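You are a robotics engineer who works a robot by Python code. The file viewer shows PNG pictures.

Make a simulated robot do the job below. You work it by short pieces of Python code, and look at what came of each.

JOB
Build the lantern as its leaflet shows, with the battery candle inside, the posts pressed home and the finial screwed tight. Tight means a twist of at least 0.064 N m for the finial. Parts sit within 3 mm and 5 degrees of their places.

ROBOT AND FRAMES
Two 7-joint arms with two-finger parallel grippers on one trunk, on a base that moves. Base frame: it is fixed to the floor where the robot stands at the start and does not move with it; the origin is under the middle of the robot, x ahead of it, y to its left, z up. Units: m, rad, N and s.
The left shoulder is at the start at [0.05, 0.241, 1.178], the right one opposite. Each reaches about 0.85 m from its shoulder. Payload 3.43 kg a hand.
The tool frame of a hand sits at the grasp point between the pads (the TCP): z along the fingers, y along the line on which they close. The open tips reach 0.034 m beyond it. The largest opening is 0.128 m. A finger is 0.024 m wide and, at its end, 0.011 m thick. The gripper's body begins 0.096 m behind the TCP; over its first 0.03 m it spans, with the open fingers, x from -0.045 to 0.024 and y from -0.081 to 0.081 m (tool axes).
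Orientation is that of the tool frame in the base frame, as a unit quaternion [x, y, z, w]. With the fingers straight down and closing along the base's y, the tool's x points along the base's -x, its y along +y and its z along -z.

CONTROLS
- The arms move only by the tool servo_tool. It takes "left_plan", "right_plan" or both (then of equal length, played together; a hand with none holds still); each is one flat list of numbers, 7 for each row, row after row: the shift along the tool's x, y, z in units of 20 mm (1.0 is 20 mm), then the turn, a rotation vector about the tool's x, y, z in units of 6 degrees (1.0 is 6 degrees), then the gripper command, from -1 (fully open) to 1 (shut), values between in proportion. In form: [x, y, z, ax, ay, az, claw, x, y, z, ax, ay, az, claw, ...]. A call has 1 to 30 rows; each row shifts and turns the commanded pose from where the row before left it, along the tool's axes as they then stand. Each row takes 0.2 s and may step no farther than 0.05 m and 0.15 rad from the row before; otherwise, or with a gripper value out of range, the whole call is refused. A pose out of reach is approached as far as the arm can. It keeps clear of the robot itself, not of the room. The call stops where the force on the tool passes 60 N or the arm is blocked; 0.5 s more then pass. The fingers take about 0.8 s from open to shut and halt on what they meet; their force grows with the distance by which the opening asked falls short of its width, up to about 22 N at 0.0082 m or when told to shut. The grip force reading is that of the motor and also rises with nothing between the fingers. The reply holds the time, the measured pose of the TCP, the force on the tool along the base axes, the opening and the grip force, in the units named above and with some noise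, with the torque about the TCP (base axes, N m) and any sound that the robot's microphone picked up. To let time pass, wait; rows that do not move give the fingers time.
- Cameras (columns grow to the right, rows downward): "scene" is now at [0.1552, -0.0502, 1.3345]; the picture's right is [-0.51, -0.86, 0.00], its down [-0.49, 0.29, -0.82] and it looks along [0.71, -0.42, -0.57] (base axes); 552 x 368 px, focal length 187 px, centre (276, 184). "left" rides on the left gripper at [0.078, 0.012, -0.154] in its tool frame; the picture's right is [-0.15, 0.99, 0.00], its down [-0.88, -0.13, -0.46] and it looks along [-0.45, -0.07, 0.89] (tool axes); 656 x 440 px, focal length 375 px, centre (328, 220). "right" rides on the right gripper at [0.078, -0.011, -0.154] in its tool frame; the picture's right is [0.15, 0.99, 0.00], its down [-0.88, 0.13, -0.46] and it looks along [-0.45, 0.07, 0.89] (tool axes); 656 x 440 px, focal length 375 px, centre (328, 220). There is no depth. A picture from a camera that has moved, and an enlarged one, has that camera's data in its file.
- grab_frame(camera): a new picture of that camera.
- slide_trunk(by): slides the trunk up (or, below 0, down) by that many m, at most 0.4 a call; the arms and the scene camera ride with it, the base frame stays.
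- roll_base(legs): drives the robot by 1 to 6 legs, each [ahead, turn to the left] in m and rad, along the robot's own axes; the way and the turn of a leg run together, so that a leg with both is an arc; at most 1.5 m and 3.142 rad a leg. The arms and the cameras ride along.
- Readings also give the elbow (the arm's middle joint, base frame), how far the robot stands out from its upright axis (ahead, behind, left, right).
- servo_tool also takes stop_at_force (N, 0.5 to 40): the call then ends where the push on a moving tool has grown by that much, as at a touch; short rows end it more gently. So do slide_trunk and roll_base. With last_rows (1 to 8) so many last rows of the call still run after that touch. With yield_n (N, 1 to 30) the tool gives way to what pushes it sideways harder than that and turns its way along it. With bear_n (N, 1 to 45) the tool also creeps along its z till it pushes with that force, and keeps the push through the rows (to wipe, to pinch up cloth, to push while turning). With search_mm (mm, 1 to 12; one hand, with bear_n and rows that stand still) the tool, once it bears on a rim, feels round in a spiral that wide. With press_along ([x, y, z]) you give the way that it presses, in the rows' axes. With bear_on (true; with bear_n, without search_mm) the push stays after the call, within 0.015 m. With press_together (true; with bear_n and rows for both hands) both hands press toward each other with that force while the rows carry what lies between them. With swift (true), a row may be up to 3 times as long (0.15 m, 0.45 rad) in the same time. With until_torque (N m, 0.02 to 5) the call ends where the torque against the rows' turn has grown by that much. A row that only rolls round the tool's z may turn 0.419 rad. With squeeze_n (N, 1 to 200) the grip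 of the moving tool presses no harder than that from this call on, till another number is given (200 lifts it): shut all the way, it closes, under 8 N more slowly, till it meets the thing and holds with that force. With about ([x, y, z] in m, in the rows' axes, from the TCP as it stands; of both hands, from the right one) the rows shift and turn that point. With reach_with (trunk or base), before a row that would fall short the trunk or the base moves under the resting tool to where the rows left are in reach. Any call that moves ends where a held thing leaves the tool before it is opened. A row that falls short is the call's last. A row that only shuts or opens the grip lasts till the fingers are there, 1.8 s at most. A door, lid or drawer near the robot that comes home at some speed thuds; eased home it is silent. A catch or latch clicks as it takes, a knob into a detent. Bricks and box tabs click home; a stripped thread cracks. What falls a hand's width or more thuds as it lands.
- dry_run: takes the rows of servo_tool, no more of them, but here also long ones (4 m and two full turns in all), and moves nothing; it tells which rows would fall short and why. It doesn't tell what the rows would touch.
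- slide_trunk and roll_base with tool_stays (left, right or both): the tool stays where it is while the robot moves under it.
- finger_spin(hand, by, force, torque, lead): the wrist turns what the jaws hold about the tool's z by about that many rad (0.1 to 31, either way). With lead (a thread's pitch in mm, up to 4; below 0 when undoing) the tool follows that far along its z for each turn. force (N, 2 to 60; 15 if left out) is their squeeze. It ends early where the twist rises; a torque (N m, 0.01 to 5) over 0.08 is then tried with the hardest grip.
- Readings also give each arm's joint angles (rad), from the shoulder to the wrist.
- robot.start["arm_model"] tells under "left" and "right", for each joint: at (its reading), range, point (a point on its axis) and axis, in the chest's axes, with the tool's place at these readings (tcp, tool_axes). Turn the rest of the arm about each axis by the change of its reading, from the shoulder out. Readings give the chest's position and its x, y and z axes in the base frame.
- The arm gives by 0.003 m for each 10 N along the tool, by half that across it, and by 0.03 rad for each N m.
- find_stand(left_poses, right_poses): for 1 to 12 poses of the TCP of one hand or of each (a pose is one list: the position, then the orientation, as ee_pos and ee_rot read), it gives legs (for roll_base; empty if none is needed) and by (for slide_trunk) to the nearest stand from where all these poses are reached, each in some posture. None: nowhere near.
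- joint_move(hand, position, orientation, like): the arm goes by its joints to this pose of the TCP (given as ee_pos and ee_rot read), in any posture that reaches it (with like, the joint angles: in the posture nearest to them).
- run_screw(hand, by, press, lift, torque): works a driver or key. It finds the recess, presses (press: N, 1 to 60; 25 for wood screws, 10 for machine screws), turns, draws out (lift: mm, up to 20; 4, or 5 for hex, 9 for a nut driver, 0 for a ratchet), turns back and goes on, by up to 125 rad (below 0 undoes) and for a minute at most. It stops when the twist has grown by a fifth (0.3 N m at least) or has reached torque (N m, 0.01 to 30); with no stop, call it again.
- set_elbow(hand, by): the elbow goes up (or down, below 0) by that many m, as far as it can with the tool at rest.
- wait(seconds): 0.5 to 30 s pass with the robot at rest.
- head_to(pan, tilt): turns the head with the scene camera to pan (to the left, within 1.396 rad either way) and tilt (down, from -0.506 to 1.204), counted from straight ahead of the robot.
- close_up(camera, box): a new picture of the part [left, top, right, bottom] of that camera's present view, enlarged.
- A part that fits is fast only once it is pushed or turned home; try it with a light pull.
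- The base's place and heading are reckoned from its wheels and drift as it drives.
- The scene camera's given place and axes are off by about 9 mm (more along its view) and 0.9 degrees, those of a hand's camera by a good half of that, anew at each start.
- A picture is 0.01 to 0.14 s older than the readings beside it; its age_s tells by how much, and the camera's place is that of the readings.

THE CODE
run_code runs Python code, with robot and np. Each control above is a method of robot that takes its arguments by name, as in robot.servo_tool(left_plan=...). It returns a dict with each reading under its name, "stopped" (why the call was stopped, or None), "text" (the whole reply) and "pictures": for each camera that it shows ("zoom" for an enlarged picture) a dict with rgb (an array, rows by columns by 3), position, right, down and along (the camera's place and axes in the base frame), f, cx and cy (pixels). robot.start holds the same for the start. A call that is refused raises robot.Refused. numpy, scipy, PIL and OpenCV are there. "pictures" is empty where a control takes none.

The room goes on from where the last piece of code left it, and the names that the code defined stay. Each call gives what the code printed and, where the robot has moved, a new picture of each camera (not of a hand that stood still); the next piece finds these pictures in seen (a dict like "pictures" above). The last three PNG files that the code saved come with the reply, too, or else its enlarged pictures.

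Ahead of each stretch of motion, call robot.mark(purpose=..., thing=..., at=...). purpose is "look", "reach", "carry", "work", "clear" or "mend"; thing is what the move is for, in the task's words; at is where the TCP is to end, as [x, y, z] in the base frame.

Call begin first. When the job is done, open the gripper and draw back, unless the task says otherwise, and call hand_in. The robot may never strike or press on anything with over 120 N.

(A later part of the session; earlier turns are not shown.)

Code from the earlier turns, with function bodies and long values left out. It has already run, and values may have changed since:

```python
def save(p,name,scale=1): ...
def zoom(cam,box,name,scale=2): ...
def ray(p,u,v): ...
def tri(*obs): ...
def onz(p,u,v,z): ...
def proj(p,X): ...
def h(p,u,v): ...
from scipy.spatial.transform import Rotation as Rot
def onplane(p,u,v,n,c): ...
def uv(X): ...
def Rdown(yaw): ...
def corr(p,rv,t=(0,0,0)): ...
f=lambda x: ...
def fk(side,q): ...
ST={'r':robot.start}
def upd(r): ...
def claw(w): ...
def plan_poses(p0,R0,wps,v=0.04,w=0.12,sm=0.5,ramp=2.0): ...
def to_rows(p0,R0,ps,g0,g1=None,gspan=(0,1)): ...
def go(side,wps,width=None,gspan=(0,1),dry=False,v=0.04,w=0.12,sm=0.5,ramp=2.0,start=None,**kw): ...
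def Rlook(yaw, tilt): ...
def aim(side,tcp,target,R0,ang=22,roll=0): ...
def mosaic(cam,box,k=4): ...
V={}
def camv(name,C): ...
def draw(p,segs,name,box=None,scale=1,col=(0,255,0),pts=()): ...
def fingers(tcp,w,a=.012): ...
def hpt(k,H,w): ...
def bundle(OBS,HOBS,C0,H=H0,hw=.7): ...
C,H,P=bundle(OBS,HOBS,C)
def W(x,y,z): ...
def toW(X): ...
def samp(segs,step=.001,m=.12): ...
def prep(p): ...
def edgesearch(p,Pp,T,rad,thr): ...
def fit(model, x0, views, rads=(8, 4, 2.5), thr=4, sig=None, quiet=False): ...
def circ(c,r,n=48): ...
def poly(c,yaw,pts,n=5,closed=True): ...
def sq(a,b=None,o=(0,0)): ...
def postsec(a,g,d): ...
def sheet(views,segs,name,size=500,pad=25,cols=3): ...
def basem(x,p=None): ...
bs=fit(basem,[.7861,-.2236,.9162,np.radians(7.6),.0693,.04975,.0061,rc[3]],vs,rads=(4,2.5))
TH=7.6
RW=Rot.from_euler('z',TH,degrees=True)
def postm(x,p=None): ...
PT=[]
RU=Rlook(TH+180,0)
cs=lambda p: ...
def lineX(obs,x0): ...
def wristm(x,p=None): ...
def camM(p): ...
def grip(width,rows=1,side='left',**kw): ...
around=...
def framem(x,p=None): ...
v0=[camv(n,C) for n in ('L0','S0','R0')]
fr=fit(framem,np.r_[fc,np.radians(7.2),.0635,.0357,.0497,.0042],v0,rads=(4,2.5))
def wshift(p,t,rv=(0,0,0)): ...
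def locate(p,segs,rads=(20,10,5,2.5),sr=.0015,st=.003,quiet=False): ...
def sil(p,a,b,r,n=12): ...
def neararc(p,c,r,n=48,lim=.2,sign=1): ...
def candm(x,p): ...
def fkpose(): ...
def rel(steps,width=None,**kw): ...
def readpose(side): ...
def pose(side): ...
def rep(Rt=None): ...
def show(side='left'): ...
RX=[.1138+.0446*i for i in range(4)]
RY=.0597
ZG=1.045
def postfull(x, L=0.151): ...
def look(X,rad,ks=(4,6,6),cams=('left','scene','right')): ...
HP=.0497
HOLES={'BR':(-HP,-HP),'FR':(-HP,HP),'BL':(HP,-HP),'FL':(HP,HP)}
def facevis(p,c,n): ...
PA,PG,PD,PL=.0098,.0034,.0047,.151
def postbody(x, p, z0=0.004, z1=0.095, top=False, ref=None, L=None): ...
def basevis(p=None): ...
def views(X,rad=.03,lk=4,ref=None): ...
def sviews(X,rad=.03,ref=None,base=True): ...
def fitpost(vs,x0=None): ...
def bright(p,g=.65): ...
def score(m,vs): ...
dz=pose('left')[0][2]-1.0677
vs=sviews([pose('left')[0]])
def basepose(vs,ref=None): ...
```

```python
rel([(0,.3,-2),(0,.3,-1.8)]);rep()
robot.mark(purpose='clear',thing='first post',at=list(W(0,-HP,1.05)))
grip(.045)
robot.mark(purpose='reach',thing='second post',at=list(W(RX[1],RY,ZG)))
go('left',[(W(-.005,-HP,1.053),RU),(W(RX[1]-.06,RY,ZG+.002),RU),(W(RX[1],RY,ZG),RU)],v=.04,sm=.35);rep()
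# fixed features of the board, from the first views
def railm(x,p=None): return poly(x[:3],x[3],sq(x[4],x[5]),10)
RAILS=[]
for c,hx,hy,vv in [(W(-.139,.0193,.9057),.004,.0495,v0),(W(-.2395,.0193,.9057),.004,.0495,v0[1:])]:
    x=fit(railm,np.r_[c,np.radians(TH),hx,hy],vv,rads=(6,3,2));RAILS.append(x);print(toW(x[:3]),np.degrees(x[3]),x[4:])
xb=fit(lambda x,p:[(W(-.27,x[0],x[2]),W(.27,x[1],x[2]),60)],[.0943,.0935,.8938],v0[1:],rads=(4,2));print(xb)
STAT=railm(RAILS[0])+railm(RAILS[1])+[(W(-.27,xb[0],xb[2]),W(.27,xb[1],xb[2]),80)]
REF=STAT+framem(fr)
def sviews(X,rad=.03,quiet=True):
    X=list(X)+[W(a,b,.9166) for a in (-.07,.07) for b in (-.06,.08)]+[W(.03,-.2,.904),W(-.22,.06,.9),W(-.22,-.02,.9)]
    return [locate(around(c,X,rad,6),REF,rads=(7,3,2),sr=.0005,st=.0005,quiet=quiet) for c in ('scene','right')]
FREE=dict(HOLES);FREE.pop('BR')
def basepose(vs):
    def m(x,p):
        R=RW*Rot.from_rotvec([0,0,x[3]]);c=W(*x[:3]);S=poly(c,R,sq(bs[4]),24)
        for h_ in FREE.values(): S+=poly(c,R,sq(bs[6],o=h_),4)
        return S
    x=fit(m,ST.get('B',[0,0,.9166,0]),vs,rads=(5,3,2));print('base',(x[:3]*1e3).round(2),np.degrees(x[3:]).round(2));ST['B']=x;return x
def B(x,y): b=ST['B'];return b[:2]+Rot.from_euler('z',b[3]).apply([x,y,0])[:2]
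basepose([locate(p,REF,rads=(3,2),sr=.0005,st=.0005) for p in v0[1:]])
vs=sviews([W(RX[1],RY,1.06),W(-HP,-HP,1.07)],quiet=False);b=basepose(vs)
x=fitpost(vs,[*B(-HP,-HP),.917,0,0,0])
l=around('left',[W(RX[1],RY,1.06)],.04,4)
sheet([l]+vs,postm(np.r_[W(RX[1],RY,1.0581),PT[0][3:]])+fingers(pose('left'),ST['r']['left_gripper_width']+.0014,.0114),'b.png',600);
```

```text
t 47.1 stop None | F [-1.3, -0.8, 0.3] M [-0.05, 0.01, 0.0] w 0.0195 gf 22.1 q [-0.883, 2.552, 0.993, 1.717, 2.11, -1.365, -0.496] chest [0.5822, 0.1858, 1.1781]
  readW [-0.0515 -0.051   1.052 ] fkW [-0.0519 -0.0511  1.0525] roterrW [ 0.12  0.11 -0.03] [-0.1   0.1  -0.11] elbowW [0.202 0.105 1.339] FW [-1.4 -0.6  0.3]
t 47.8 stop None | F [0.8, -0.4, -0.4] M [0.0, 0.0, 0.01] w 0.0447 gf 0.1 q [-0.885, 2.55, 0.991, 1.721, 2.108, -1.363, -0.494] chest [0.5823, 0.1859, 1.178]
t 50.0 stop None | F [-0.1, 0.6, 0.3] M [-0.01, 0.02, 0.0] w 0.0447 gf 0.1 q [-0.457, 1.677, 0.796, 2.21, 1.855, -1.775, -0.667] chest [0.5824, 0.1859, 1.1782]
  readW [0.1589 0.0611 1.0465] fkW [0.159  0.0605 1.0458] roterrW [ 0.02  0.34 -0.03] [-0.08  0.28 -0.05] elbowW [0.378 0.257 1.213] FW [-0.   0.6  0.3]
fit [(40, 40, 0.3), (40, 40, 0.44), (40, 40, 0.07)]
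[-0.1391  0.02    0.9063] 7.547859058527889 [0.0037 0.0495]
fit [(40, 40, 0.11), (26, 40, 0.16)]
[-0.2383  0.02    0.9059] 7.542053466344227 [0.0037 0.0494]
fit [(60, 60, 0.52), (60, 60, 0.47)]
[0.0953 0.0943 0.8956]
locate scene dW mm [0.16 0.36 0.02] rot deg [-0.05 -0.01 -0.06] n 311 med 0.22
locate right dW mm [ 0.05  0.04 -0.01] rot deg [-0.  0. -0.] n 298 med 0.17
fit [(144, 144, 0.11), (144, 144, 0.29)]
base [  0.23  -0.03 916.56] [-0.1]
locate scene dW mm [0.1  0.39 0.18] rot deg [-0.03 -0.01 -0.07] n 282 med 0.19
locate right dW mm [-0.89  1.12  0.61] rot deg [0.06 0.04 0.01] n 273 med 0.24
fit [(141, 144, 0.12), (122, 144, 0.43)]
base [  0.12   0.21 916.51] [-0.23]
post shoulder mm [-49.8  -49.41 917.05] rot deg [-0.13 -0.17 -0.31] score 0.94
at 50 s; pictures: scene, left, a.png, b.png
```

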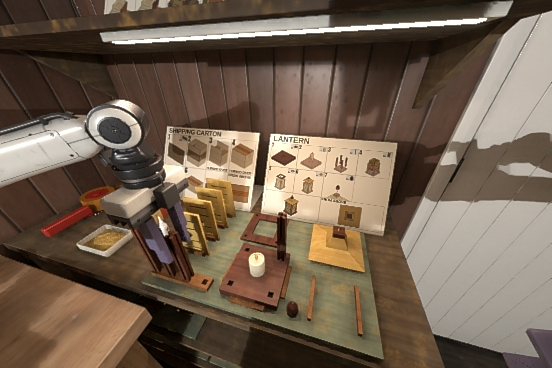

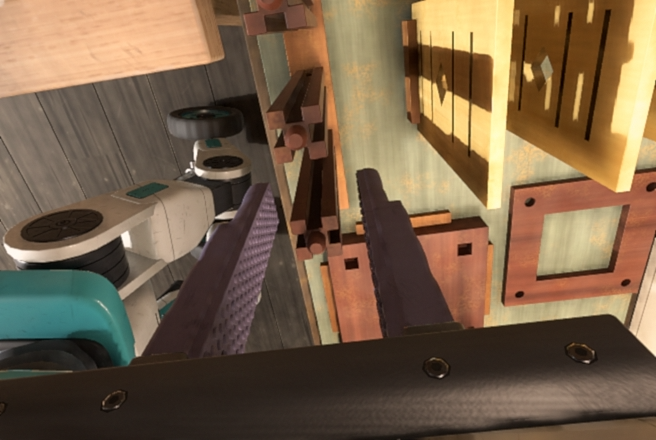

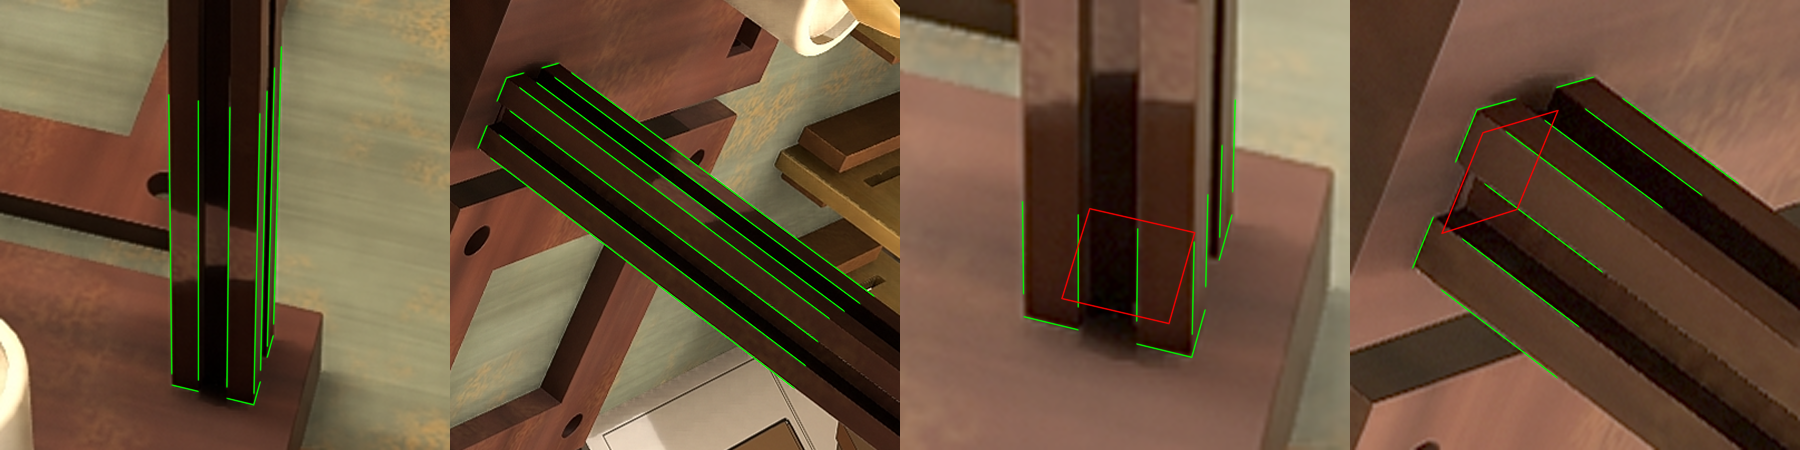

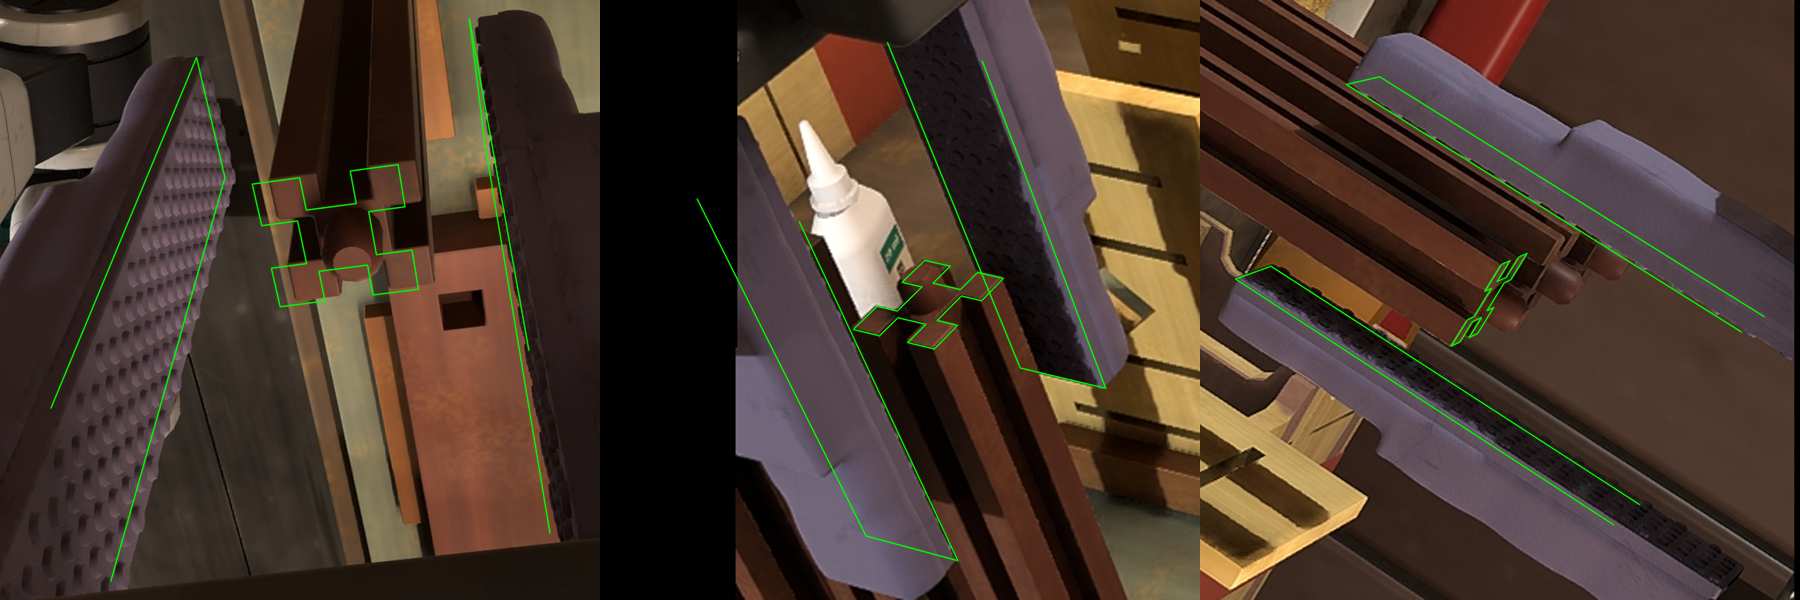

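```python
l_=camv('L0',C);p_,R_=V['L0']['ltcp'];HE_p=R_.inv().apply(l_['position']-p_);HE_M=R_.inv().as_matrix()@camM(l_);print(HE_p)
def attach(q,tcp=None):
    p,R=pose('left') if tcp is None else tcp
    q=dict(q);q['position']=p+R.apply(HE_p);q['right'],q['down'],q['along']=(R.as_matrix()@HE_M).T;return q
def tcp_from(l):
    R=Rot.from_matrix(camM(l)@HE_M.T);return l['position']-R.apply(HE_p),R
def postoff(i):
    l=attach(around('left',[W(RX[i],RY,1.06)],.025,6));best=None
    m=lambda x,p:poly(W(x[0],x[1],x[2]),np.radians(TH)+x[3],postsec(PA,PG,PD),3)
    for dx in (-.002,0,.002):
        for dy in (-.002,0,.002):
            x=fit(m,[RX[i]+dx,RY+dy,1.0581,0],[l],rads=(16,8,3),sig=[.005,.005,.0005,.02],quiet=True);sc=score(lambda p:m(x,p),[l])
            if best is None or sc>best[0]: best=(sc,x)
    x=best[1];d=(x[:3]-toW(pose('left')[0]))*1e3;print('post top from TCP',d.round(2),'yaw',np.degrees(x[3]).round(2),'score',round(best[0],2));return d
d=postoff(1)
assert np.abs(d[:2]).max()<3
rel([(d[0],d[1],-.8)],width=.03);grip(0);rep()
assert .018<ST['r']['left_gripper_width']<.021
t=B(-HP,HP);robot.mark(purpose='carry',thing='second post',at=list(W(*t,1.052)))
p=toW(pose('left')[0])
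go('left',[(W(p[0],p[1],1.083),RU),(W(t[0]+.012,t[1]+.002,1.081),RU),(W(t[0]-.001,t[1],1.072),RU)],v=.035,sm=.2);rep()
vs=sviews([pose('left')[0]]);b=basepose(vs);x=fitpost(vs);print(B(-HP,HP)*1e3)
```

```text
[ 0.0765  0.0186 -0.1508]
post top from TCP [-0.47 -1.59 11.81] yaw 0.02 score 0.69
t 50.8 stop None | F [0.0, -1.1, -0.4] M [-0.05, 0.0, 0.01] w 0.0296 gf 0.1 q [-0.466, 1.7, 0.791, 2.204, 1.855, -1.763, -0.663] chest [0.5823, 0.1859, 1.1782]
t 51.6 stop None | F [-0.2, -0.7, 0.9] M [0.06, 0.03, 0.03] w 0.0195 gf 22.2 q [-0.464, 1.689, 0.792, 2.204, 1.855, -1.763, -0.668] chest [0.5823, 0.1859, 1.1782]
  readW [0.1581 0.0584 1.0446] fkW [0.1577 0.0583 1.0448] roterrW [ 0.02  0.23 -0.03] [ 0.    0.2  -0.07] elbowW [0.38  0.256 1.216] FW [-0.3 -0.7  0.9]
  >> left_mean force: [-0.1, 0.14, 0.23]
t 54.0 stop None | F [0.9, -0.2, 0.3] M [0.01, 0.01, -0.01] w 0.0195 gf 21.6 q [-0.698, 2.473, 1.019, 2.066, 2.185, -1.347, -0.267] chest [0.5831, 0.1863, 1.1778]
  readW [-0.0505  0.0518  1.0726] fkW [-0.0502  0.0506  1.0728] roterrW [ 0.1  -0.24 -0.03] [ 0.09 -0.24 -0.12] elbowW [0.23  0.144 1.368] FW [ 0.9 -0.3  0.3]
fit [(124, 144, 0.16), (117, 144, 0.42)]
base [  0.15   0.18 916.46] [-0.22]
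post shoulder mm [-46.45  52.06 936.04] rot deg [ 0.3  -0.56  0.  ] score 0.91
[-49.3659  50.0652]
at 54 s; pictures: scene, left, a.png
```

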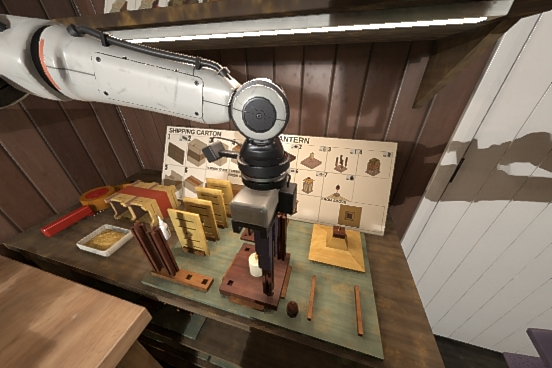

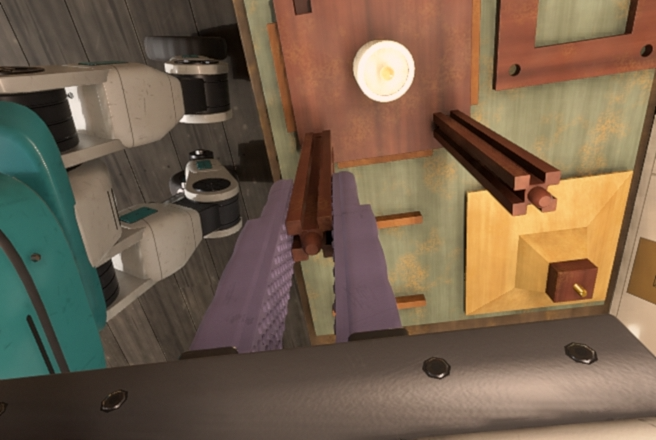

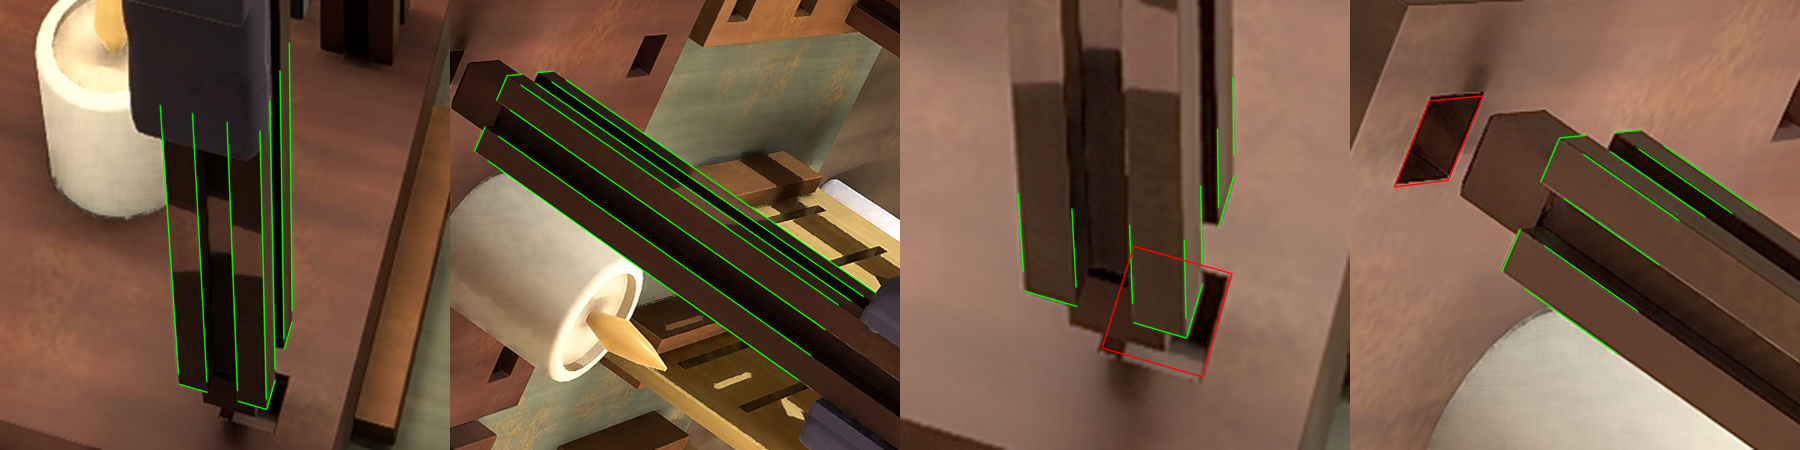

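```python
def corrstep(x,tp,trv):
    # move the held part from pose x (W) to position tp, rotvec trv
    dR=Rot.from_rotvec(trv)*Rot.from_rotvec(x[3:6]).inv();p=toW(pose('left')[0])
    p2=np.array(tp)+dR.apply(p-x[:3]);return np.r_[(p2-p)*1e3,np.degrees(dR.as_rotvec())]
def postalign(x,key):
    t=B(*HOLES[key]);trv=np.r_[np.radians([-.08,-.1]),ST['B'][3]]
    s=corrstep(x,[*t,.9335],trv);print('corr',s.round(2))
    rel([s*.6,s*.4]);rep()
    vs=sviews([pose('left')[0]]);x=fitpost(vs,[*t,.9335,*trv]);e=(t-x[:2])*1e3;print('left to go',e.round(2));return x,e
def postpress(x,e,key,name):
    t=B(*HOLES[key]);robot.mark(purpose='work',thing=name+', pressed home',at=list(W(*t,1.052)))
    d=(x[2]-.9171)*1e3;z0=pose('left')[0][2]
    r=rel([(e[0]*.8,e[1]*.8,-1.5)]+[(0,0,-(d+1)/7)]*7,stop_at_force=12);rep()
    if not r['stopped'] and z0-pose('left')[0][2]>(d-4)*1e-3:
        r=rel([(0,0,-2)]*4+[(0,0,0)]*2,stop_at_force=28);rep()
    vs=sviews([pose('left')[0]]);return fitpost(vs,[*t,x[2]-z0+pose('left')[0][2],0,0,0])
x,e=postalign(x,'FR')
if np.abs(e).max()<.8: x=postpress(x,e,'FR','second post')
```

```text
corr [-1.81 -1.09 -2.51 -0.37  0.46 -0.22]
t 54.8 stop None | F [-1.4, 0.6, -0.7] M [0.0, 0.01, 0.02] w 0.0195 gf 22.2 q [-0.703, 2.471, 1.016, 2.07, 2.178, -1.333, -0.265] chest [0.5829, 0.1863, 1.1778]
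  readW [-0.0516  0.0502  1.0701] fkW [-0.0518  0.0498  1.07  ] roterrW [ 0.02  0.23 -0.03] [-0.03  0.24 -0.1 ] elbowW [0.231 0.145 1.363] FW [-1.3  0.8 -0.7]
post shoulder mm [-49.7   50.16 933.19] rot deg [-0.02 -0.12 -0.02] score 0.92
left to go [ 0.33 -0.1 ]
t 56.7 stop None | F [-0.2, 2.1, 5.0] M [0.1, -0.05, -0.03] w 0.0195 gf 22.0 q [-0.728, 2.473, 0.993, 2.091, 2.143, -1.293, -0.251] chest [0.5829, 0.1868, 1.1779]
  readW [-0.0533  0.0503  1.0528] fkW [-0.0514  0.0496  1.0535] roterrW [ 0.02  0.23 -0.03] [-0.02  0.25 -0.07] elbowW [0.228 0.137 1.361] FW [0.1 2.1 5. ]
  >> heard: snap
t 58.0 stop None | F [1.1, 2.4, 19.5] M [0.3, 0.02, 0.01] w 0.0195 gf 22.0 q [-0.731, 2.477, 0.99, 2.093, 2.138, -1.286, -0.25] chest [0.5829, 0.189, 1.1771]
  readW [-0.0519  0.0486  1.0509] fkW [-0.0519  0.0514  1.0508] roterrW [-0.21  0.24 -0.15] [-0.17  0.21 -0.23] elbowW [0.227 0.133 1.357] FW [ 1.4  2.2 19.5]
  >> left_mean force: [1.14, 2.66, 19.64]
post shoulder mm [-49.45  49.76 915.57] rot deg [-0.08 -0.24  0.04] score 0.87
at 58 s; pictures: scene, left, a.png
```

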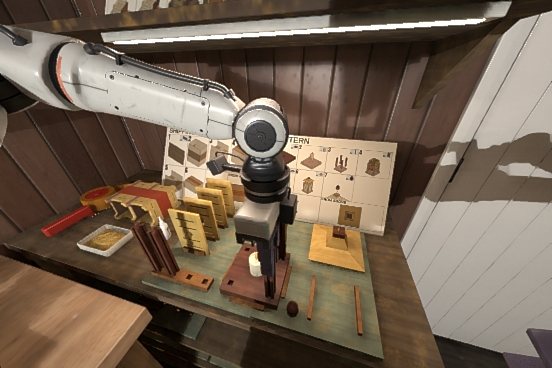

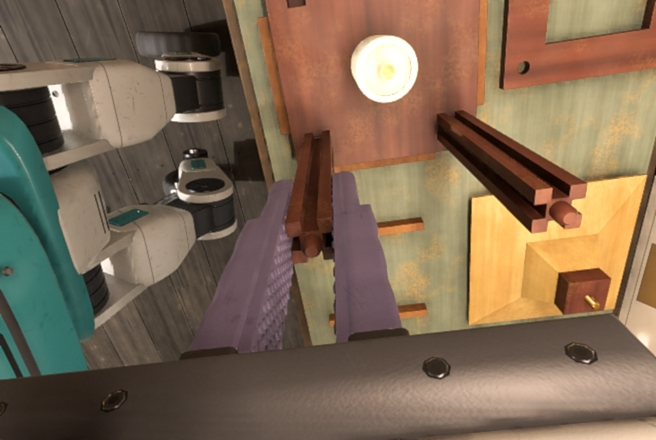

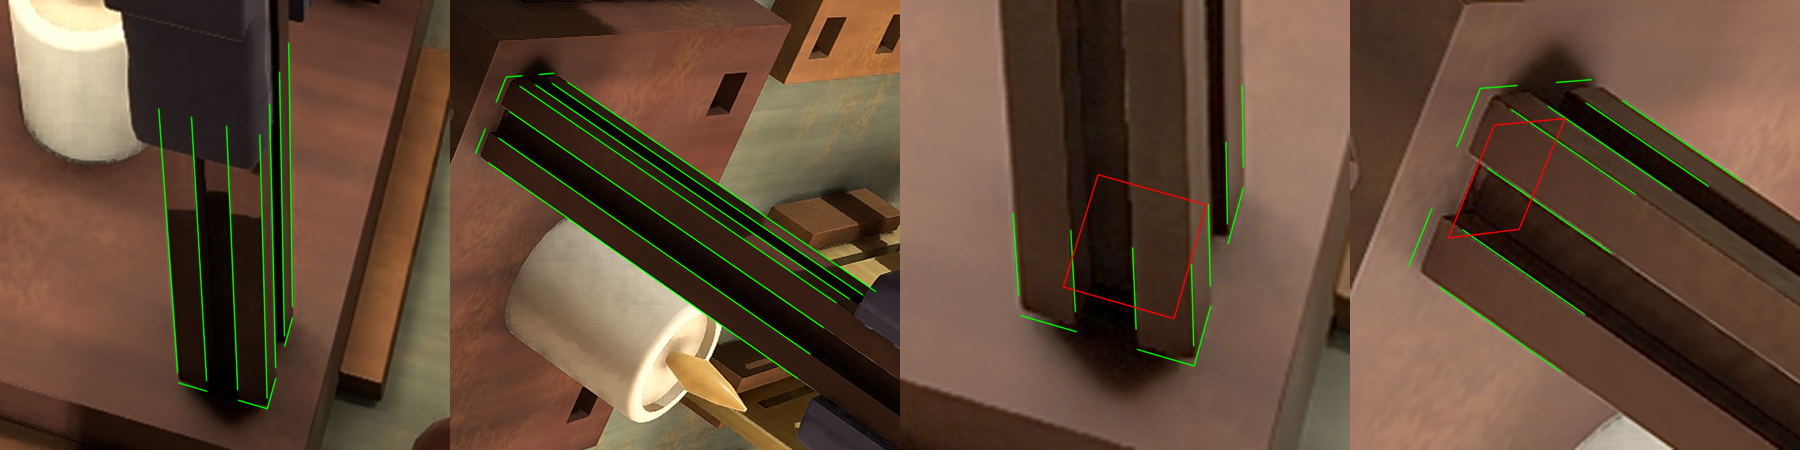

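```python
vs=sviews([pose('left')[0]]);x=fitpost(vs,[*B(-HP,HP),.9172,0,0,0])
def pull(up):
    r=rel([(0,0,up*.45),(0,0,up*.4),(0,0,up*.15),(0,0,0),(0,0,0),(0,0,0)]);rep();return r['left_mean force'][2]
if x[2]<.9178: f=pull(10.2)
```

```text
post shoulder mm [-49.56  49.81 916.95] rot deg [-0.02 -0.15  0.01] score 0.92
t 59.3 stop None | F [-0.8, 0.5, -4.6] M [0.19, 0.19, 0.01] w 0.0195 gf 21.9 q [-0.726, 2.471, 0.99, 2.093, 2.143, -1.288, -0.255] chest [0.5817, 0.1867, 1.177]
  readW [-0.0516  0.0497  1.0522] fkW [-0.0527  0.0497  1.052 ] roterrW [ 0.14  0.34 -0.03] [-0.01  0.48 -0.21] elbowW [0.228 0.14  1.358] FW [-0.7  0.6 -4.6]
  >> left_mean force: [0.09, -0.03, -4.33]
at 59 s; pictures: scene, a.png
```

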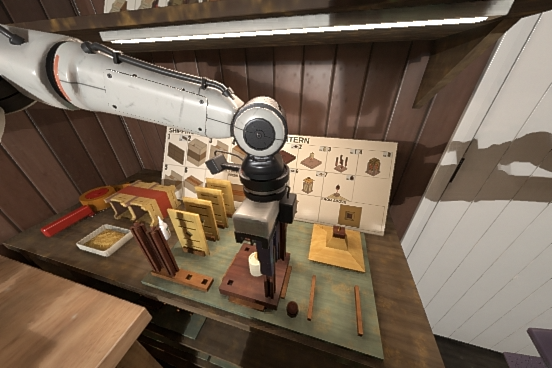

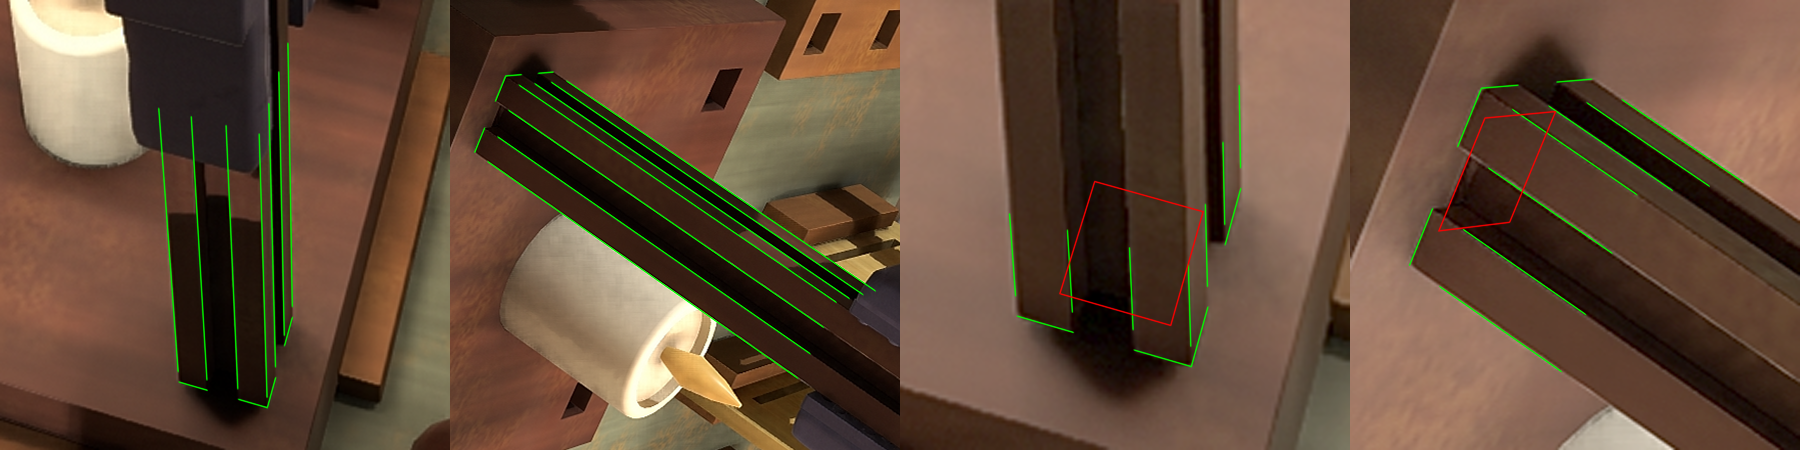

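```python
rel([(0,0,-1.6),(0,0,-1.3)]);rep();FREE.pop('FR')
robot.mark(purpose='clear',thing='second post',at=list(W(0,HP,1.05)))
grip(.045)
robot.mark(purpose='reach',thing='third post',at=list(W(RX[2],RY,ZG)))
go('left',[(W(0,HP+.001,1.05),RU),(W(RX[2]-.06,RY-.001,ZG),RU),(W(RX[2]-.0005,RY-.001,ZG-.0005),RU)],v=.045,sm=.5);rep()
d=postoff(2)
assert np.abs(d[:2]).max()<3
rel([(d[0]*.8,d[1]*.8,0)],width=.03);grip(0);rep()
assert .018<ST['r']['left_gripper_width']<.021
t=B(HP,-HP);robot.mark(purpose='carry',thing='third post',at=list(W(*t,1.052)))
p=toW(pose('left')[0])
go('left',[(W(p[0],p[1],1.083),RU),(W(.115,.045,1.083),RU),(W(t[0]+.005,t[1]+.009,1.081),RU),(W(t[0]-.001,t[1],1.0725),RU)],v=.035,sm=.25);rep()
vs=sviews([pose('left')[0]]);b=basepose(vs);x=fitpost(vs);print(B(HP,-HP)*1e3)
```

```text
t 59.8 stop None | F [-0.5, 1.2, -1.3] M [0.1, 0.09, 0.04] w 0.0195 gf 22.0 q [-0.728, 2.477, 0.988, 2.096, 2.138, -1.285, -0.248] chest [0.5816, 0.1869, 1.1771]
  readW [-0.0508  0.0486  1.051 ] fkW [-0.053   0.0502  1.0503] roterrW [-0.21  0.24 -0.15] [-0.15  0.15 -0.19] elbowW [0.228 0.138 1.359] FW [-0.3  1.3 -1.3]
t 60.6 stop None | F [0.1, -0.3, 0.0] M [0.01, 0.01, -0.04] w 0.0446 gf 0.1 q [-0.726, 2.477, 0.988, 2.094, 2.138, -1.285, -0.248] chest [0.5816, 0.1869, 1.1771]
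t 62.6 stop None | F [0.5, -0.6, 0.2] M [0.02, 0.02, 0.02] w 0.0446 gf 0.0 q [-0.37, 1.531, 0.761, 2.154, 1.763, -1.913, -0.805] chest [0.5816, 0.187, 1.1775]
  readW [0.2036 0.0587 1.0428] fkW [0.2026 0.06   1.0425] roterrW [-0.1   0.24 -0.15] [-0.06  0.16 -0.09] elbowW [0.386 0.276 1.175] FW [ 0.4 -0.7  0.2]
post top from TCP [ 0.25  0.41 15.11] yaw 0.04 score 0.64
t 63.2 stop None | F [0.3, -0.3, -0.2] M [0.0, 0.01, 0.0] w 0.0297 gf 0.1 q [-0.37, 1.534, 0.761, 2.154, 1.765, -1.913, -0.803] chest [0.5816, 0.1869, 1.1775]
t 63.8 stop None | F [-0.3, -0.5, 1.2] M [0.0, 0.0, -0.03] w 0.0196 gf 22.8 q [-0.37, 1.534, 0.761, 2.154, 1.765, -1.913, -0.803] chest [0.5816, 0.1869, 1.1775]
  readW [0.2039 0.0592 1.0448] fkW [0.2023 0.06   1.0431] roterrW [-0.11  0.12 -0.15] [-0.02  0.08 -0.08] elbowW [0.386 0.276 1.176] FW [-0.4 -0.5  1.2]
  >> left_mean force: [0.04, 0.06, -0.31]
t 66.2 stop None | F [-0.3, -0.6, 0.0] M [-0.01, -0.02, 0.01] w 0.0196 gf 22.0 q [-0.745, 2.297, 0.892, 1.773, 2.072, -1.471, -0.679] chest [0.5816, 0.187, 1.177]
  readW [ 0.0499 -0.0517  1.0738] fkW [ 0.0494 -0.0513  1.0731] roterrW [-0.11  0.12 -0.15] [-0.15  0.15 -0.03] elbowW [0.274 0.152 1.33 ] FW [-0.4 -0.6  0. ]
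fit [(117, 128, 0.14), (99, 128, 0.5)]
base [  0.23  -0.57 916.54] [-0.17]
post shoulder mm [ 52.22 -50.11 939.04] rot deg [ 0.08 -0.13  0.07] score 0.89
[ 49.7769 -50.4184]
at 66 s; pictures: scene, left, a.png
```

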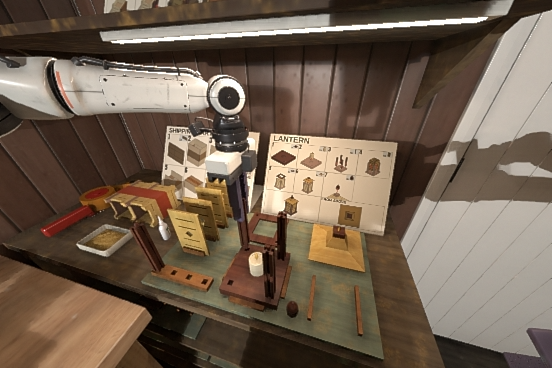

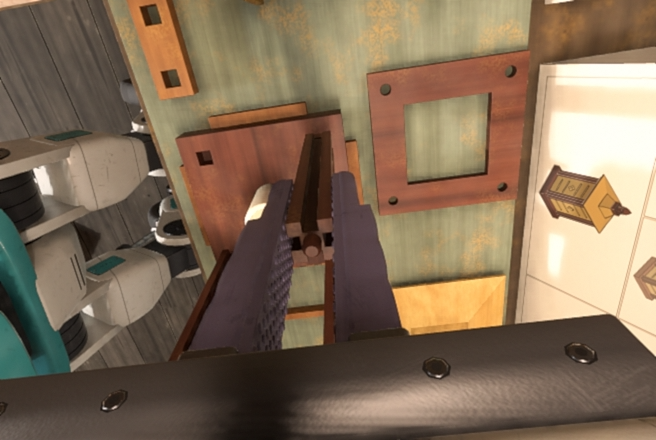

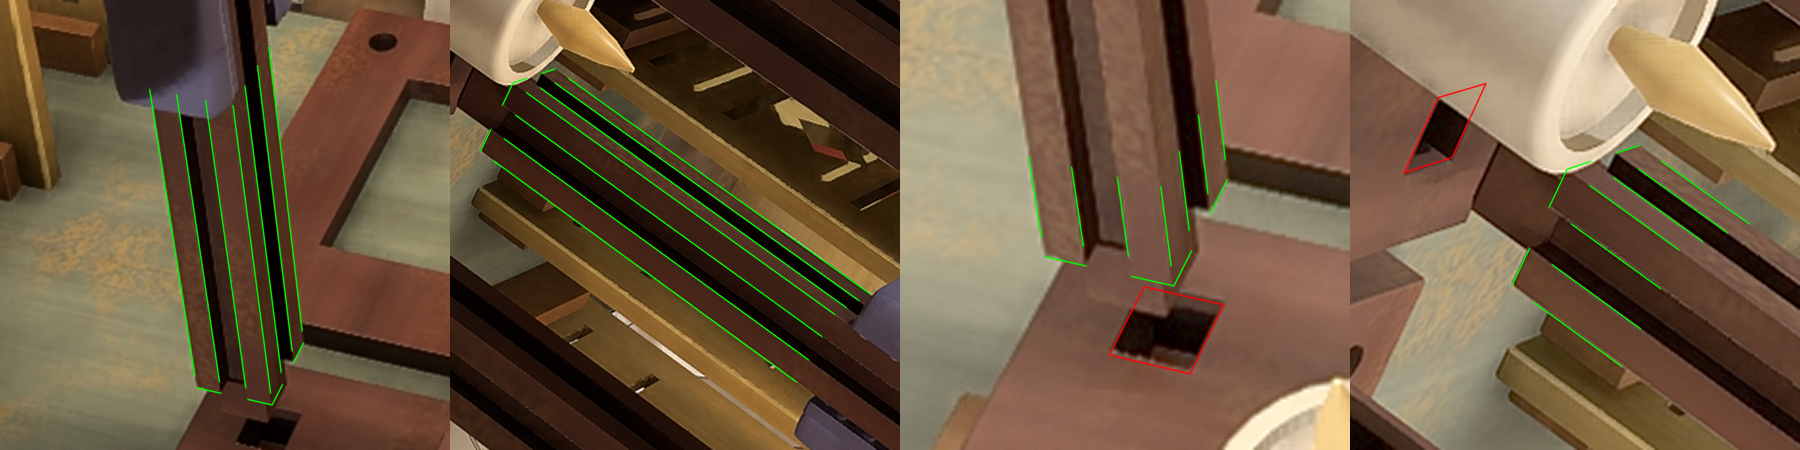

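```python
def postpress(x,e,key,name):
    t=B(*HOLES[key]);robot.mark(purpose='work',thing=name+', pressed home',at=list(W(*t,1.052)))
    d=(x[2]-.9171)*1e3;z0=pose('left')[0][2]
    r=rel([(e[0]*.8,e[1]*.8,-1.5)]+[(0,0,-(d+1)/7)]*7,stop_at_force=12);rep();ok=False
    if not r['stopped'] and z0-pose('left')[0][2]>(d-4)*1e-3:
        r=rel([(0,0,-2)]*4+[(0,0,0)]*2,stop_at_force=28);rep();ok=True
    vs=sviews([pose('left')[0]]);return fitpost(vs,[*t,max(.9171,x[2]-z0+pose('left')[0][2]),0,0,0]),ok
x,e=postalign(x,'BL')
if np.abs(e).max()<.8:
    x,ok=postpress(x,e,'BL','third post')
    if ok and x[2]<.9178: f=pull(10)
```

```text
corr [-2.38  0.09 -5.54 -0.16  0.03 -0.24]
t 66.8 stop None | F [-1.2, -0.6, 0.7] M [0.0, 0.03, 0.0] w 0.0196 gf 21.6 q [-0.754, 2.3, 0.887, 1.784, 2.066, -1.456, -0.67] chest [0.5816, 0.1868, 1.177]
  readW [ 0.0495 -0.0519  1.0668] fkW [ 0.0473 -0.0504  1.0666] roterrW [-0.11  0.12 -0.15] [-0.04  0.03 -0.08] elbowW [0.273 0.149 1.327] FW [-1.3 -0.4  0.7]
post shoulder mm [ 50.03 -51.   932.77] rot deg [-0.14 -0.21  0.05] score 0.91
left to go [-0.26  0.59]
t 68.7 stop None | F [0.9, 0.0, 7.0] M [0.15, 0.01, 0.03] w 0.0196 gf 21.7 q [-0.773, 2.295, 0.871, 1.805, 2.044, -1.419, -0.658] chest [0.5816, 0.1872, 1.1772]
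  readW [ 0.0475 -0.0503  1.0516] fkW [ 0.0471 -0.05    1.052 ] roterrW [-0.11  0.01  0.08] [-0.18  0.06  0.03] elbowW [0.274 0.147 1.324] FW [ 0.9 -0.1  7. ]
  >> heard: snap
t 70.1 stop None | F [2.2, 1.5, 19.1] M [0.24, -0.02, 0.01] w 0.0196 gf 22.2 q [-0.778, 2.295, 0.869, 1.803, 2.042, -1.414, -0.661] chest [0.5816, 0.1866, 1.1773]
  readW [ 0.0485 -0.0513  1.0503] fkW [ 0.0472 -0.0518  1.0505] roterrW [-0.23  0.02  0.08] [-0.21  0.12 -0.01] elbowW [0.27  0.145 1.323] FW [ 2.4  1.2 19.1]
  >> left_mean force: [3.0, 0.39, 19.37]
post shoulder mm [ 49.87 -50.33 917.08] rot deg [-0.22 -0.28  0.17] score 0.89
t 71.4 stop None | F [-0.8, 1.0, -3.0] M [0.0, 0.07, 0.05] w 0.0196 gf 21.9 q [-0.773, 2.293, 0.867, 1.808, 2.044, -1.415, -0.658] chest [0.5826, 0.1866, 1.1781]
  readW [ 0.0487 -0.0513  1.0504] fkW [ 0.0483 -0.0501  1.051 ] roterrW [-0.11  0.12 -0.03] [-0.06  0.15  0.06] elbowW [0.274 0.147 1.325] FW [-0.7  1.1 -3. ]
  >> left_mean force: [-0.15, 0.08, -1.6]
at 71 s; pictures: scene, left, a.png
```

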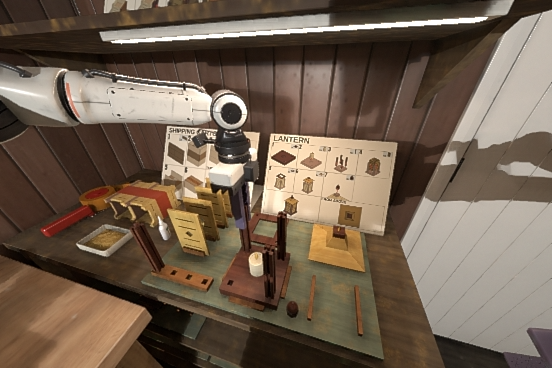

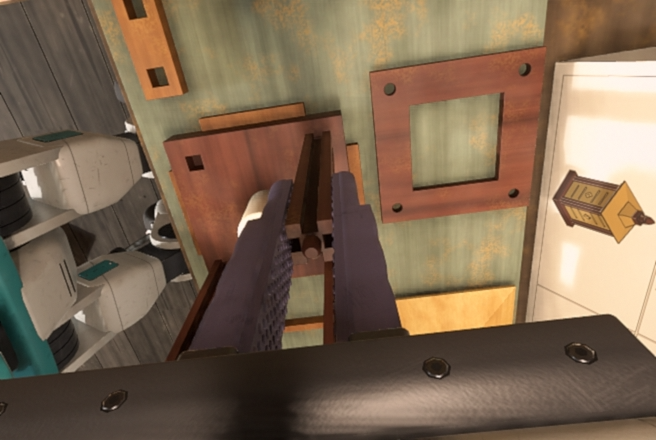

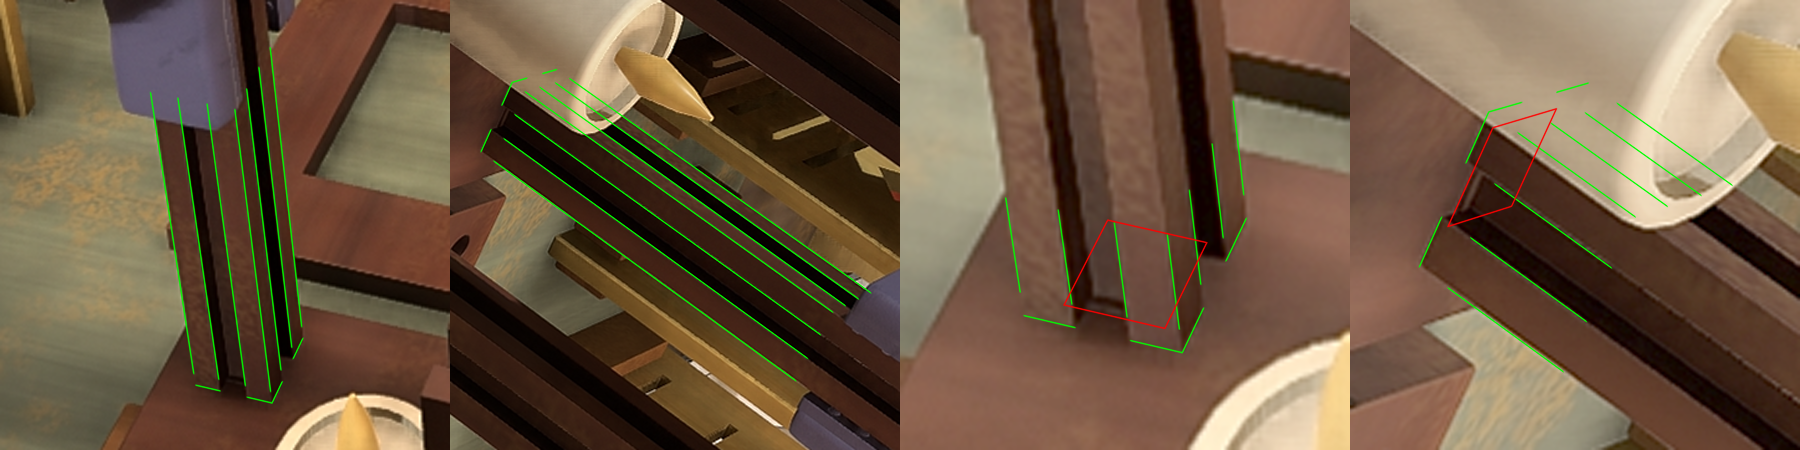

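```python
FREE.pop('BL')
wp=[(W(.092,-HP,1.05),RU),(W(.125,RY-.002,ZG+.002),RU),(W(RX[3]-.0005,RY-.001,ZG),RU)]
p0,R0=pose('left');t_=robot.dry_run(left_plan=to_rows(p0,R0,plan_poses(p0,R0,wp+[(W(RX[3],RY,1.083),RU)]),0))['text'];print(t_)
assert t_.startswith('every')
robot.mark(purpose='clear',thing='third post',at=list(W(.092,-HP,1.05)))
grip(.045)
robot.mark(purpose='reach',thing='fourth post',at=list(W(RX[3],RY,ZG)))
go('left',wp,v=.04,sm=.35);rep()
d=postoff(3)
assert np.abs(d[:2]).max()<3
rel([(d[0]*.8,d[1]*.8,0)],width=.03);grip(0);rep()
assert .018<ST['r']['left_gripper_width']<.021
t=B(HP,HP);robot.mark(purpose='carry',thing='fourth post',at=list(W(*t,1.052)))
p=toW(pose('left')[0])
go('left',[(W(p[0],p[1],1.083),RU),(W(t[0]+.012,t[1]+.001,1.081),RU),(W(t[0]-.0025,t[1]-.0005,1.072),RU)],v=.035,sm=.2);rep()
vs=sviews([pose('left')[0]]);b=basepose(vs);x=fitpost(vs);print(B(HP,HP)*1e3)
```

```text
every row is in reach
t 72.2 stop None | F [-0.2, -0.1, 0.1] M [-0.01, 0.01, -0.03] w 0.0446 gf 0.1 q [-0.773, 2.293, 0.867, 1.806, 2.044, -1.415, -0.66] chest [0.5825, 0.1867, 1.1781]
t 74.5 stop None | F [0.1, 0.1, -0.2] M [0.01, -0.01, 0.04] w 0.0446 gf 0.1 q [-0.506, 1.447, 0.948, 2.072, 1.688, -2.007, -0.965] chest [0.5825, 0.1867, 1.1783]
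  readW [0.2474 0.0573 1.0452] fkW [0.2471 0.0574 1.046 ] roterrW [ 0.11 -0.12 -0.6 ] [-0.05 -0.11 -0.5 ] elbowW [0.387 0.289 1.153] FW [ 0.1  0.1 -0.2]
post top from TCP [ 1.52  1.87 13.35] yaw -0.04 score 0.61
t 75.2 stop None | F [-0.2, 0.3, -0.2] M [0.01, 0.01, -0.03] w 0.0295 gf 0.0 q [-0.503, 1.438, 0.949, 2.077, 1.686, -2.018, -0.96] chest [0.5825, 0.1867, 1.1783]
t 76.0 stop None | F [-0.2, 0.2, -0.5] M [-0.03, 0.0, 0.0] w 0.0196 gf 22.0 q [-0.503, 1.438, 0.949, 2.077, 1.686, -2.018, -0.96] chest [0.5825, 0.1867, 1.1783]
  readW [0.2481 0.0595 1.0439] fkW [0.2483 0.0602 1.0453] roterrW [-0.01 -0.11 -0.15] [ 0.21 -0.2  -0.16] elbowW [0.385 0.291 1.15 ] FW [-0.2  0.2 -0.5]
  >> left_mean force: [0.0, 0.06, 0.2]
t 78.3 stop None | F [0.6, -0.1, 0.1] M [-0.01, -0.02, -0.02] w 0.0196 gf 22.0 q [-0.792, 2.073, 1.15, 2.159, 2.018, -1.607, -0.38] chest [0.5825, 0.1867, 1.1779]
  readW [0.0469 0.0479 1.0714] fkW [0.0475 0.049  1.0722] roterrW [-0.11  0.01 -0.15] [-0.02  0.1  -0.12] elbowW [0.321 0.175 1.287] FW [ 0.6 -0.2  0.1]
fit [(94, 112, 0.23), (81, 112, 0.25)]
base [  0.2   -0.36 916.43] [-0.11]
post shoulder mm [ 49.43  48.36 935.88] rot deg [-0.18 -0.06  0.31] score 0.89
[49.9952 49.2471]
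at 78 s; pictures: scene, left, a.png
```

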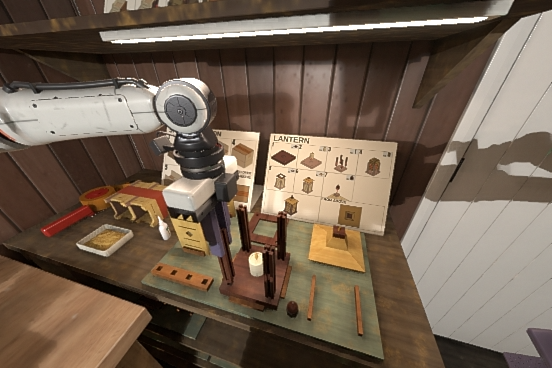

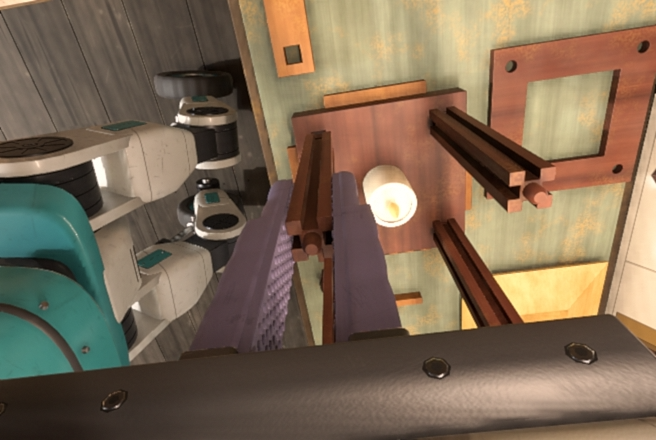

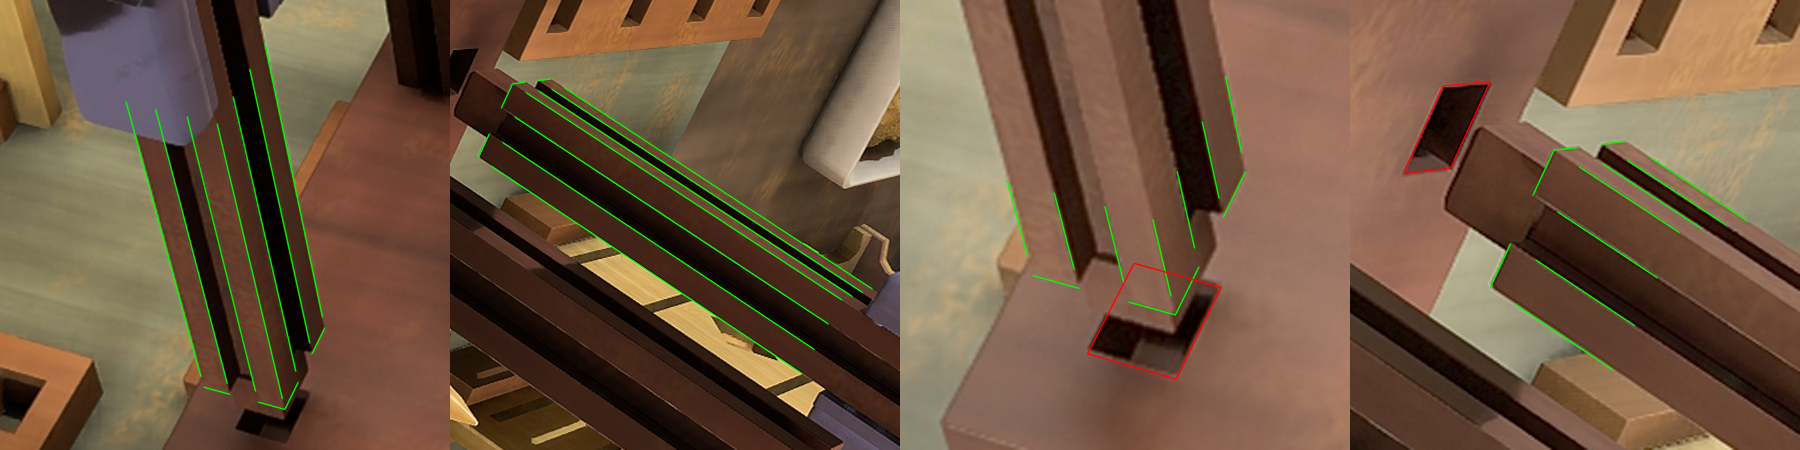

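```python
x[5]=ST['B'][3]
x,e=postalign(x,'FL')
if np.abs(e).max()<.8:
    x,ok=postpress(x,e,'FL','fourth post')
    if ok and x[2]<.9178: f=pull(10)
```

```text
corr [ 0.47  0.65 -2.38  0.1  -0.04  0.  ]
t 79.0 stop None | F [0.1, -1.4, 0.0] M [0.02, 0.01, 0.01] w 0.0196 gf 22.5 q [-0.794, 2.065, 1.147, 2.166, 2.011, -1.604, -0.382] chest [0.5826, 0.1867, 1.1779]
  readW [0.0489 0.0481 1.0701] fkW [0.049  0.0494 1.0698] roterrW [-0.1   0.24 -0.15] [-0.09  0.17 -0.2 ] elbowW [0.32  0.179 1.285] FW [-0.1 -1.4  0. ]
post shoulder mm [ 49.73  48.68 933.56] rot deg [-0.28  0.08  0.36] score 0.9
left to go [0.27 0.56]
t 81.0 stop None | F [0.9, 1.6, 7.9] M [0.19, -0.06, -0.01] w 0.0196 gf 22.5 q [-0.817, 2.063, 1.119, 2.187, 1.976, -1.567, -0.374] chest [0.5832, 0.1863, 1.177]
  readW [0.0476 0.049  1.053 ] fkW [0.0488 0.0488 1.0528] roterrW [ 0.11 -0.12 -0.15] [-0.   -0.01 -0.2 ] elbowW [0.32  0.177 1.284] FW [1.1 1.5 7.9]
  >> heard: snap
t 82.4 stop None | F [2.2, 2.7, 20.1] M [0.2, 0.0, 0.06] w 0.0197 gf 21.8 q [-0.82, 2.059, 1.112, 2.189, 1.97, -1.557, -0.375] chest [0.5817, 0.1871, 1.1768]
  readW [0.0468 0.0491 1.0511] fkW [0.0474 0.049  1.0499] roterrW [-0.1   0.24 -0.15] [-0.04  0.29 -0.06] elbowW [0.321 0.173 1.281] FW [ 2.5  2.4 20.1]
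  >> left_mean force: [1.84, 2.97, 19.88]
post shoulder mm [ 49.89  49.51 917.  ] rot deg [-0.13 -0.3   0.32] score 0.92
t 83.7 stop None | F [0.0, -0.4, -4.3] M [0.06, 0.04, -0.03] w 0.0196 gf 21.9 q [-0.812, 2.061, 1.11, 2.189, 1.976, -1.56, -0.375] chest [0.584, 0.1862, 1.177]
  readW [0.0478 0.0482 1.0506] fkW [0.0495 0.0489 1.0512] roterrW [ 0.02  0.23 -0.15] [ 0.08  0.22 -0.11] elbowW [0.323 0.175 1.282] FW [-0.1 -0.4 -4.3]
  >> left_mean force: [-0.79, -0.18, -3.67]
at 84 s; pictures: scene, left, a.png
```

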